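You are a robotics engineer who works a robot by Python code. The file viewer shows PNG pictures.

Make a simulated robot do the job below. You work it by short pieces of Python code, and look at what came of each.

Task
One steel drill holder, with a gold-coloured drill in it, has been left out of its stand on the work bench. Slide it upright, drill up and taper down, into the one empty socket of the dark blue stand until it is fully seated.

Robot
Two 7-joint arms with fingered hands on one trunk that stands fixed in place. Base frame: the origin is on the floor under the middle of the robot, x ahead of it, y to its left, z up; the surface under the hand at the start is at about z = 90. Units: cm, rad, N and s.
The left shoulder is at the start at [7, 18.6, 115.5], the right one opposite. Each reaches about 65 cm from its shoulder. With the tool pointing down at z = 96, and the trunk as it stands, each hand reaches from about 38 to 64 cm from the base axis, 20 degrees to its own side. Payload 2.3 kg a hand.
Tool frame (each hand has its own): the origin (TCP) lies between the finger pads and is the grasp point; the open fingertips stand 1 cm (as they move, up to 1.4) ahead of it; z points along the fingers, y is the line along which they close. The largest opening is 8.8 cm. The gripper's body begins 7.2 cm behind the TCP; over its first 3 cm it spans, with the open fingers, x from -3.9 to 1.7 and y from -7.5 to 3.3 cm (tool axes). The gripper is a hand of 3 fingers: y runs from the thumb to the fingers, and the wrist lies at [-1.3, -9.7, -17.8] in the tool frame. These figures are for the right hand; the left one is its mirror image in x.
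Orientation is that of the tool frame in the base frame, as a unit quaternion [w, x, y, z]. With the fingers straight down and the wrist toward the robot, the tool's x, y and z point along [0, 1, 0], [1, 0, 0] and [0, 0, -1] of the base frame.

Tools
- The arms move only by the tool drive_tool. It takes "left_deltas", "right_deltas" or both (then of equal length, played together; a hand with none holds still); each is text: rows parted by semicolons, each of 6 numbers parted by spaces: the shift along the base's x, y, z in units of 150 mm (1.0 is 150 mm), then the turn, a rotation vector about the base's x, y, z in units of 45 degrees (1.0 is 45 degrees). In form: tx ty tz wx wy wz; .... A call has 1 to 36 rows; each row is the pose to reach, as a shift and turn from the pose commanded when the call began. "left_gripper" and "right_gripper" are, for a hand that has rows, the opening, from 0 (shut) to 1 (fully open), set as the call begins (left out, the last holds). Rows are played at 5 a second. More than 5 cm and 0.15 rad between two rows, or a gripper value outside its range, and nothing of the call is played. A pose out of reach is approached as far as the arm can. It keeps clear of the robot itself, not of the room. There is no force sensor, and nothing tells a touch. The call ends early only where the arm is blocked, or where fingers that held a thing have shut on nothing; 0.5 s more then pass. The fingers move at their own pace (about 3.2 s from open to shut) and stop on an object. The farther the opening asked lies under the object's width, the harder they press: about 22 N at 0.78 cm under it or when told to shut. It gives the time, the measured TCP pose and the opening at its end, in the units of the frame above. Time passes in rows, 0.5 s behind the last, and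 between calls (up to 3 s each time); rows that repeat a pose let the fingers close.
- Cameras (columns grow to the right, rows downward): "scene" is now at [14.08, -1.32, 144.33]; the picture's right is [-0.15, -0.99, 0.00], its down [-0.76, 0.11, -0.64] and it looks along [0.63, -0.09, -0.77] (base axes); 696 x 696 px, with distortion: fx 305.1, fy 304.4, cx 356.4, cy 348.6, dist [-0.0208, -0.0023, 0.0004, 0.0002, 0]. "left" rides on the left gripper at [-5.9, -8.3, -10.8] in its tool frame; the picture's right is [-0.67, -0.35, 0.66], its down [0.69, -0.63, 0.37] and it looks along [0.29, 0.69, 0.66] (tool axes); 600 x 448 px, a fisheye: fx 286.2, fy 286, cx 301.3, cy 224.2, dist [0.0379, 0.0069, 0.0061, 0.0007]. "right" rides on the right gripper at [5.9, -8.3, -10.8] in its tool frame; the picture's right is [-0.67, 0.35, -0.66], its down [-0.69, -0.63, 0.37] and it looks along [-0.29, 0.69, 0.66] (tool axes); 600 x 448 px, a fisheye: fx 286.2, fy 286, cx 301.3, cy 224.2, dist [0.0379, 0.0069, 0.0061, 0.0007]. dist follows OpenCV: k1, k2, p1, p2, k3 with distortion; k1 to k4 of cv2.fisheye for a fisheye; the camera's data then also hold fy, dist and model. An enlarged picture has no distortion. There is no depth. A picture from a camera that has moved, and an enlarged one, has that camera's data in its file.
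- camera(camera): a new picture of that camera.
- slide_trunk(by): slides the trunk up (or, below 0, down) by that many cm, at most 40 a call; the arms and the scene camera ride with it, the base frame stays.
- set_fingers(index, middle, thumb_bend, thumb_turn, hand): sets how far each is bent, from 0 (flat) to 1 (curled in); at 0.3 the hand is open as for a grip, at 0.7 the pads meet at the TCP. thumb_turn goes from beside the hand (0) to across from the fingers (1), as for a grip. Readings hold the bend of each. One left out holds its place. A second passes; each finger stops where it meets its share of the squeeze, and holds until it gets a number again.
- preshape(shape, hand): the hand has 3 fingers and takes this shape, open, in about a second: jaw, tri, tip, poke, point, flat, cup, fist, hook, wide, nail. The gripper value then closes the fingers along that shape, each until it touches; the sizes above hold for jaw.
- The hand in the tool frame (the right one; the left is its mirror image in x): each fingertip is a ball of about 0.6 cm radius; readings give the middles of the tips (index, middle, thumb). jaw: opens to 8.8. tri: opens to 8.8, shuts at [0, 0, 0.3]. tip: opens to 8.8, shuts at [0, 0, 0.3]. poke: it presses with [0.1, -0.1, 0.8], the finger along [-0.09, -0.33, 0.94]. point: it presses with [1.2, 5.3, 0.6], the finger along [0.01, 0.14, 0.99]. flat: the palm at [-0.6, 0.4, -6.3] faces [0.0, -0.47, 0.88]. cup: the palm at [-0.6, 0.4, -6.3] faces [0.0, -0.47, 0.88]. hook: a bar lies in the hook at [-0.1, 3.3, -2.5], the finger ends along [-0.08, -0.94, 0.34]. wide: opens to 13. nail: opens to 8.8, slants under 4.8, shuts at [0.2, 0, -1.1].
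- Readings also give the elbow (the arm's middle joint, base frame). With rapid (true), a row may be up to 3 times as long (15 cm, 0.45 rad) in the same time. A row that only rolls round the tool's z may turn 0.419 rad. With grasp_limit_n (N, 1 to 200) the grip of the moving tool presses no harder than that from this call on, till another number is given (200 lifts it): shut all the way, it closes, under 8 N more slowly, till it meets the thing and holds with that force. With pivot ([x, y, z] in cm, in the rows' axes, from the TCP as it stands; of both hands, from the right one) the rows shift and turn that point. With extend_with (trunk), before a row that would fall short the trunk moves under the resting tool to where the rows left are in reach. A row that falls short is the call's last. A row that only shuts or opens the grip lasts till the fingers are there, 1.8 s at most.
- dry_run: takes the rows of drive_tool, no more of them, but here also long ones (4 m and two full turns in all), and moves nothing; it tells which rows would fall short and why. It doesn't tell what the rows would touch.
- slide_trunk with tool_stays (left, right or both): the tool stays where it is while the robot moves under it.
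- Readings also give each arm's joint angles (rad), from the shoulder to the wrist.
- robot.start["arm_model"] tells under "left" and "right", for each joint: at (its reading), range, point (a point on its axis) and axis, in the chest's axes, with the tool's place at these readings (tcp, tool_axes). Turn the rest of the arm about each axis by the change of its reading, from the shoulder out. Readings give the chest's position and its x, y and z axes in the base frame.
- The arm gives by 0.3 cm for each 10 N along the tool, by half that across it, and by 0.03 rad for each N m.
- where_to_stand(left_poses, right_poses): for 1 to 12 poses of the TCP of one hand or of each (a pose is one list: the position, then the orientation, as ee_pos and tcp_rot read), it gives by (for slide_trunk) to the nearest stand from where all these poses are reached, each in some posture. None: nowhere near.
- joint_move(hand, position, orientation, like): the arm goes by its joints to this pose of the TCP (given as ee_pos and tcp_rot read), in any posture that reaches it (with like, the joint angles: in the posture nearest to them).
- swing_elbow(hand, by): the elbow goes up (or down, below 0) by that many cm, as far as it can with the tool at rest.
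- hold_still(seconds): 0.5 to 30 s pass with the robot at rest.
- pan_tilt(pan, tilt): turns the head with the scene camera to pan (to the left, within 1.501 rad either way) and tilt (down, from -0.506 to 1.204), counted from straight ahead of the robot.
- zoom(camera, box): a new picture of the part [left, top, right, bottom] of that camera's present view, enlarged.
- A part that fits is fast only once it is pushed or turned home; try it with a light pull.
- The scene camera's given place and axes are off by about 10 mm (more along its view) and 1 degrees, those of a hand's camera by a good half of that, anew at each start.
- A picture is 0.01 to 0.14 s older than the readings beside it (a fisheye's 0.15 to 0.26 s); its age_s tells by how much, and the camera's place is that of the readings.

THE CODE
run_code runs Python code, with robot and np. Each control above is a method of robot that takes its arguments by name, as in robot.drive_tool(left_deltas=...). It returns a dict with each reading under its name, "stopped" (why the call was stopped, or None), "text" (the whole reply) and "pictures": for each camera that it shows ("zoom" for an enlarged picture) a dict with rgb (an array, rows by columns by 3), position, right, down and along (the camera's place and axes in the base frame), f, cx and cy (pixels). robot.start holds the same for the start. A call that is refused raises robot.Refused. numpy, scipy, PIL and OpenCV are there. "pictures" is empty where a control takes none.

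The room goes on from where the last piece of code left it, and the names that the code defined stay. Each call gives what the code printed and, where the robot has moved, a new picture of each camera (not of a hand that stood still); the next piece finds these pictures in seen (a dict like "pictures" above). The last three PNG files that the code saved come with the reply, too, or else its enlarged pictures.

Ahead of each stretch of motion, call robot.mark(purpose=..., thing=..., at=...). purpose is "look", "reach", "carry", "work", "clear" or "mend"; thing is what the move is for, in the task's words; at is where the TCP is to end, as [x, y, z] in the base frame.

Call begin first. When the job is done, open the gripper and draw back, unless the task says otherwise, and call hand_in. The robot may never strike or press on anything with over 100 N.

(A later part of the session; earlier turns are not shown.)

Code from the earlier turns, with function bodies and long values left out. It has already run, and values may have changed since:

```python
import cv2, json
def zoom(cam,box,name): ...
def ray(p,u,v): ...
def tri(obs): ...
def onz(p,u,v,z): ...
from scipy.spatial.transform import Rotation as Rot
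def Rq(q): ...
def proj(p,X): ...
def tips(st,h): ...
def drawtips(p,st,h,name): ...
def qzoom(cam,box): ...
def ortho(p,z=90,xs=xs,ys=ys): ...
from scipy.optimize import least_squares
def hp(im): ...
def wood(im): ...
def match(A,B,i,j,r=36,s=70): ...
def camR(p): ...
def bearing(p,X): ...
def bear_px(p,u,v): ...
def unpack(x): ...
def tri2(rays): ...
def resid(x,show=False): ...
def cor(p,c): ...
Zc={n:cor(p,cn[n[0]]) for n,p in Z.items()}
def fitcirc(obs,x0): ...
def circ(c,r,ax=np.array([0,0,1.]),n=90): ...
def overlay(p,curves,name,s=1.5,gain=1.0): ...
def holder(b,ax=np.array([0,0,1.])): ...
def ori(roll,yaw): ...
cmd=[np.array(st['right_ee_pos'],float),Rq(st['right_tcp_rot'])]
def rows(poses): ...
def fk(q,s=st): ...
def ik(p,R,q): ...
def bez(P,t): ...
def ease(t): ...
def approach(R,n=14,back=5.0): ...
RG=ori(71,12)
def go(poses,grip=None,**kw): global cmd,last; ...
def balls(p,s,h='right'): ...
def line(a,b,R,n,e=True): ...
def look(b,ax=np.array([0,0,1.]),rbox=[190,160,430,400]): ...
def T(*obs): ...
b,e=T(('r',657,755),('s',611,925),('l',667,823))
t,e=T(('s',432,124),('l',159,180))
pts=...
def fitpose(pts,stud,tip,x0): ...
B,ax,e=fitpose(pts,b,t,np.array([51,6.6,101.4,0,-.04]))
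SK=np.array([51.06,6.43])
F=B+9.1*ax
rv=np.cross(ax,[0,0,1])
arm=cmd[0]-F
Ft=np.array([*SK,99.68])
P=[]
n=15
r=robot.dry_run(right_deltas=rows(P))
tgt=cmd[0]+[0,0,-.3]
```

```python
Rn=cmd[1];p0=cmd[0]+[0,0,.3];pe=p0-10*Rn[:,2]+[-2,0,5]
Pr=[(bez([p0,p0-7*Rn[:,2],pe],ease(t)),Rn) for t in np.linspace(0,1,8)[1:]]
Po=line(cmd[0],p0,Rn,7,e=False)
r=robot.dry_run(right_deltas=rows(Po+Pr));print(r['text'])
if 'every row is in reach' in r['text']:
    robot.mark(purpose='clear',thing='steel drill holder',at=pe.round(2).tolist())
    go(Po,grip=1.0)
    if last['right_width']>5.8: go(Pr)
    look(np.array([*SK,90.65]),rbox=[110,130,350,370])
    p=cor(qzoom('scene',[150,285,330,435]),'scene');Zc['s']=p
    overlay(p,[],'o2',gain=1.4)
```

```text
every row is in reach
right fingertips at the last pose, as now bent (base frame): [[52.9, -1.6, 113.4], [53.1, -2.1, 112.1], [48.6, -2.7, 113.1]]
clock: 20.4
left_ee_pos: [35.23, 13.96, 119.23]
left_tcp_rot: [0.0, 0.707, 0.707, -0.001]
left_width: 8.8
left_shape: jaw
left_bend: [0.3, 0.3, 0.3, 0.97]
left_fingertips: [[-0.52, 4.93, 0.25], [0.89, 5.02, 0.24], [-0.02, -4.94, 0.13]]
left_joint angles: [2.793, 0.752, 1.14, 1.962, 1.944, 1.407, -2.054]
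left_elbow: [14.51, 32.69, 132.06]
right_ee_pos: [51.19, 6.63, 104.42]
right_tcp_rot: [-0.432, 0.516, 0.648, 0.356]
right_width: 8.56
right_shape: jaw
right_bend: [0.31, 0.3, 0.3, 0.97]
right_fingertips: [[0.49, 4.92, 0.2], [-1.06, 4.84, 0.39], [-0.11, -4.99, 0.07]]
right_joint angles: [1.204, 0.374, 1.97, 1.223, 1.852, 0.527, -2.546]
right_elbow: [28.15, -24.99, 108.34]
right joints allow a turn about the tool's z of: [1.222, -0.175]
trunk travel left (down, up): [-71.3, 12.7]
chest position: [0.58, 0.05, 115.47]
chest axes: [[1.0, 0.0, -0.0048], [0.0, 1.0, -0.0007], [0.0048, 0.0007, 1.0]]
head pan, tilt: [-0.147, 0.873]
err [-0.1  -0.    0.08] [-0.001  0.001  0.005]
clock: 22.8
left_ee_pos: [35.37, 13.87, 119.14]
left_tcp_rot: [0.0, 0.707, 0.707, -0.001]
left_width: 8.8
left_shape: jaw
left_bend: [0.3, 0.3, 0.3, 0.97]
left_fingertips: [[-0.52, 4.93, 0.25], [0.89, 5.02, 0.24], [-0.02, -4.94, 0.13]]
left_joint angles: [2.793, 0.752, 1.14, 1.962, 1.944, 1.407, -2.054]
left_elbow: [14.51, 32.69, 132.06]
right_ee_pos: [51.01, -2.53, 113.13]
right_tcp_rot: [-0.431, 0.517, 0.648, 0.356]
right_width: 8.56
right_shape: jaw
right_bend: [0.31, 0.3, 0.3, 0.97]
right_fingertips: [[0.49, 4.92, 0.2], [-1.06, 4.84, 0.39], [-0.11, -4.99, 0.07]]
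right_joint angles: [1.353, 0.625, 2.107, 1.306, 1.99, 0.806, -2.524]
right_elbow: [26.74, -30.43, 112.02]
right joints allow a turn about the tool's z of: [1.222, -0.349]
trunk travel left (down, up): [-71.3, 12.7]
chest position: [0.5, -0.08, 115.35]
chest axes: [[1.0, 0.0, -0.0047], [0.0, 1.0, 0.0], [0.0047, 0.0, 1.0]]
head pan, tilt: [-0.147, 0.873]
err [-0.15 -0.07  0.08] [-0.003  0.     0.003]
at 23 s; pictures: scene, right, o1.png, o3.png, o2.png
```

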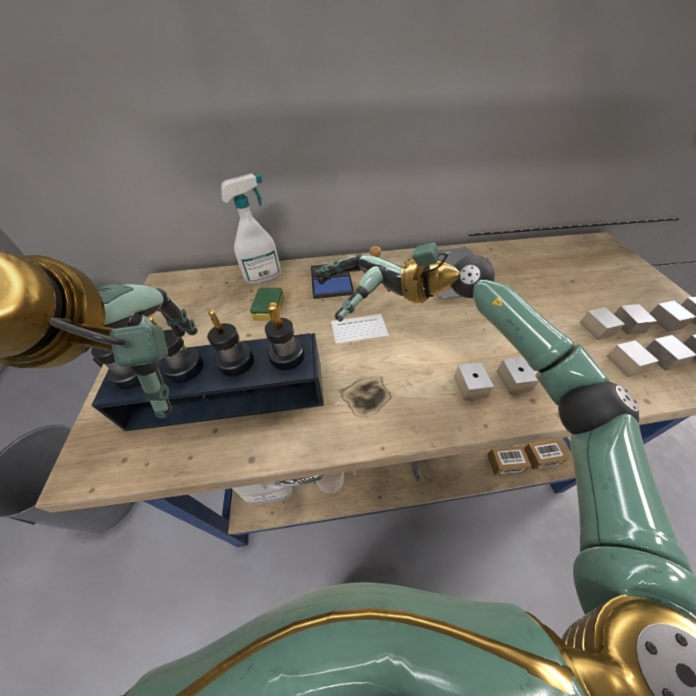

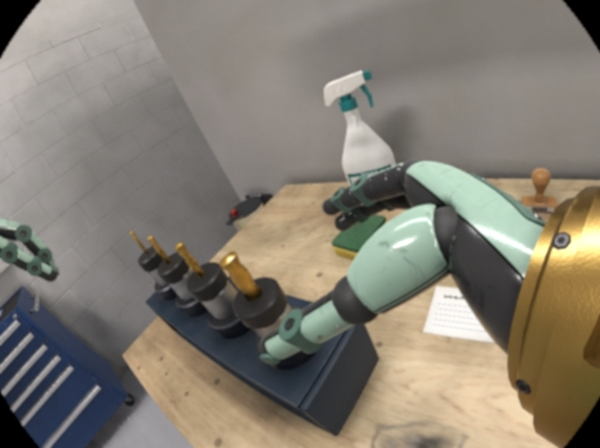

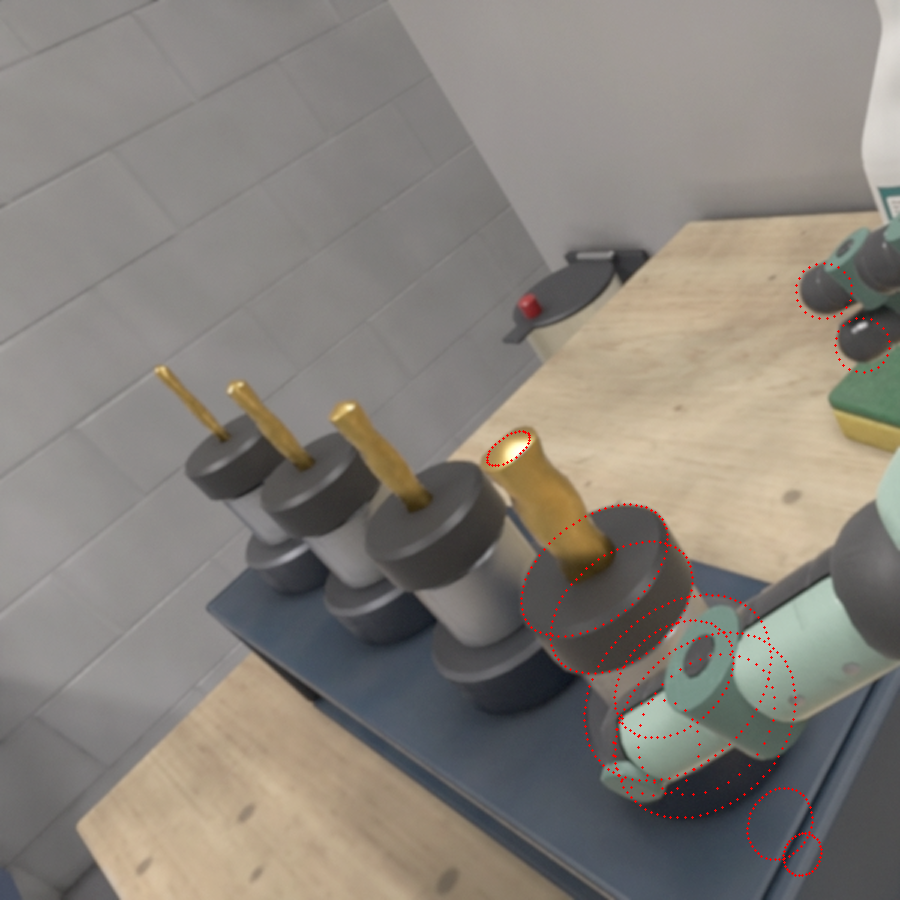

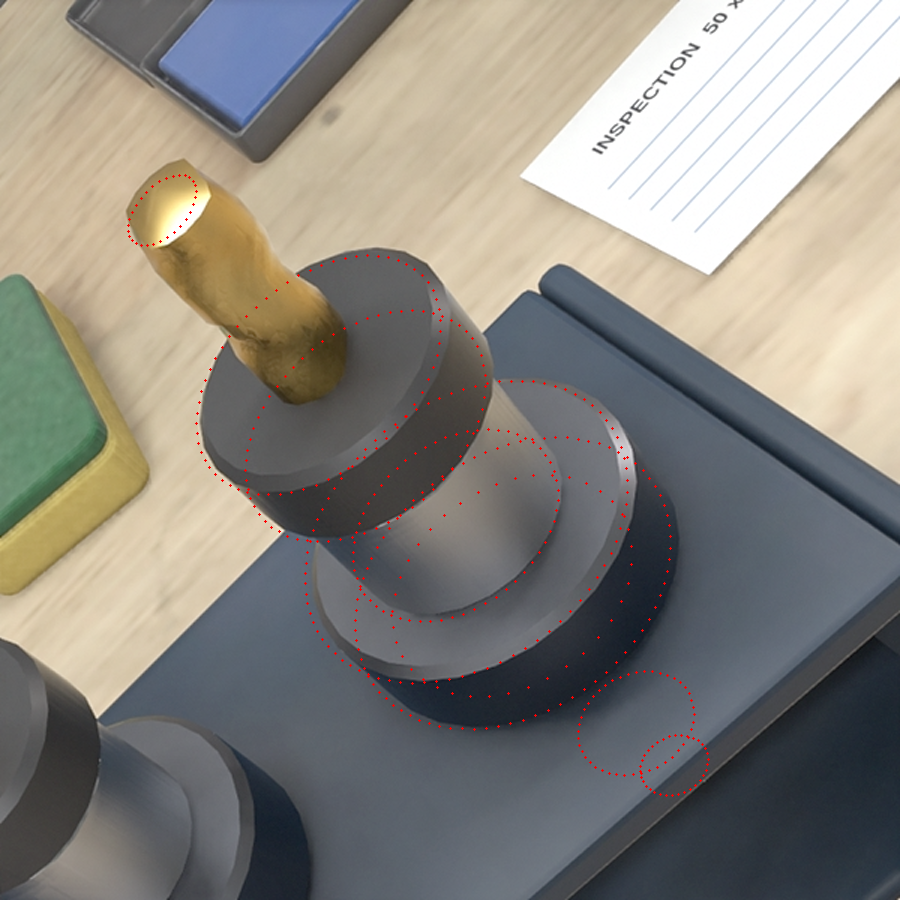

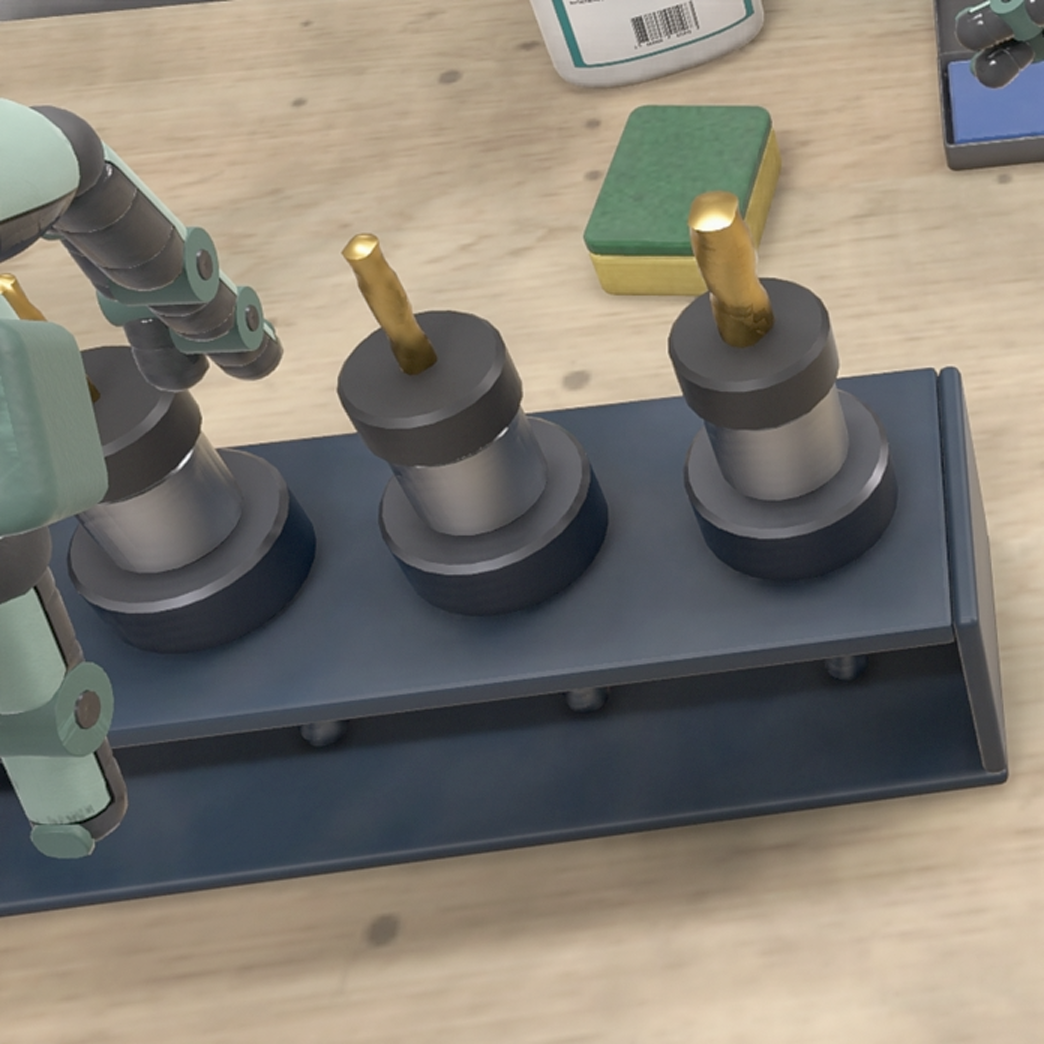

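Request:
hand_in()

```text
Handed in.
```

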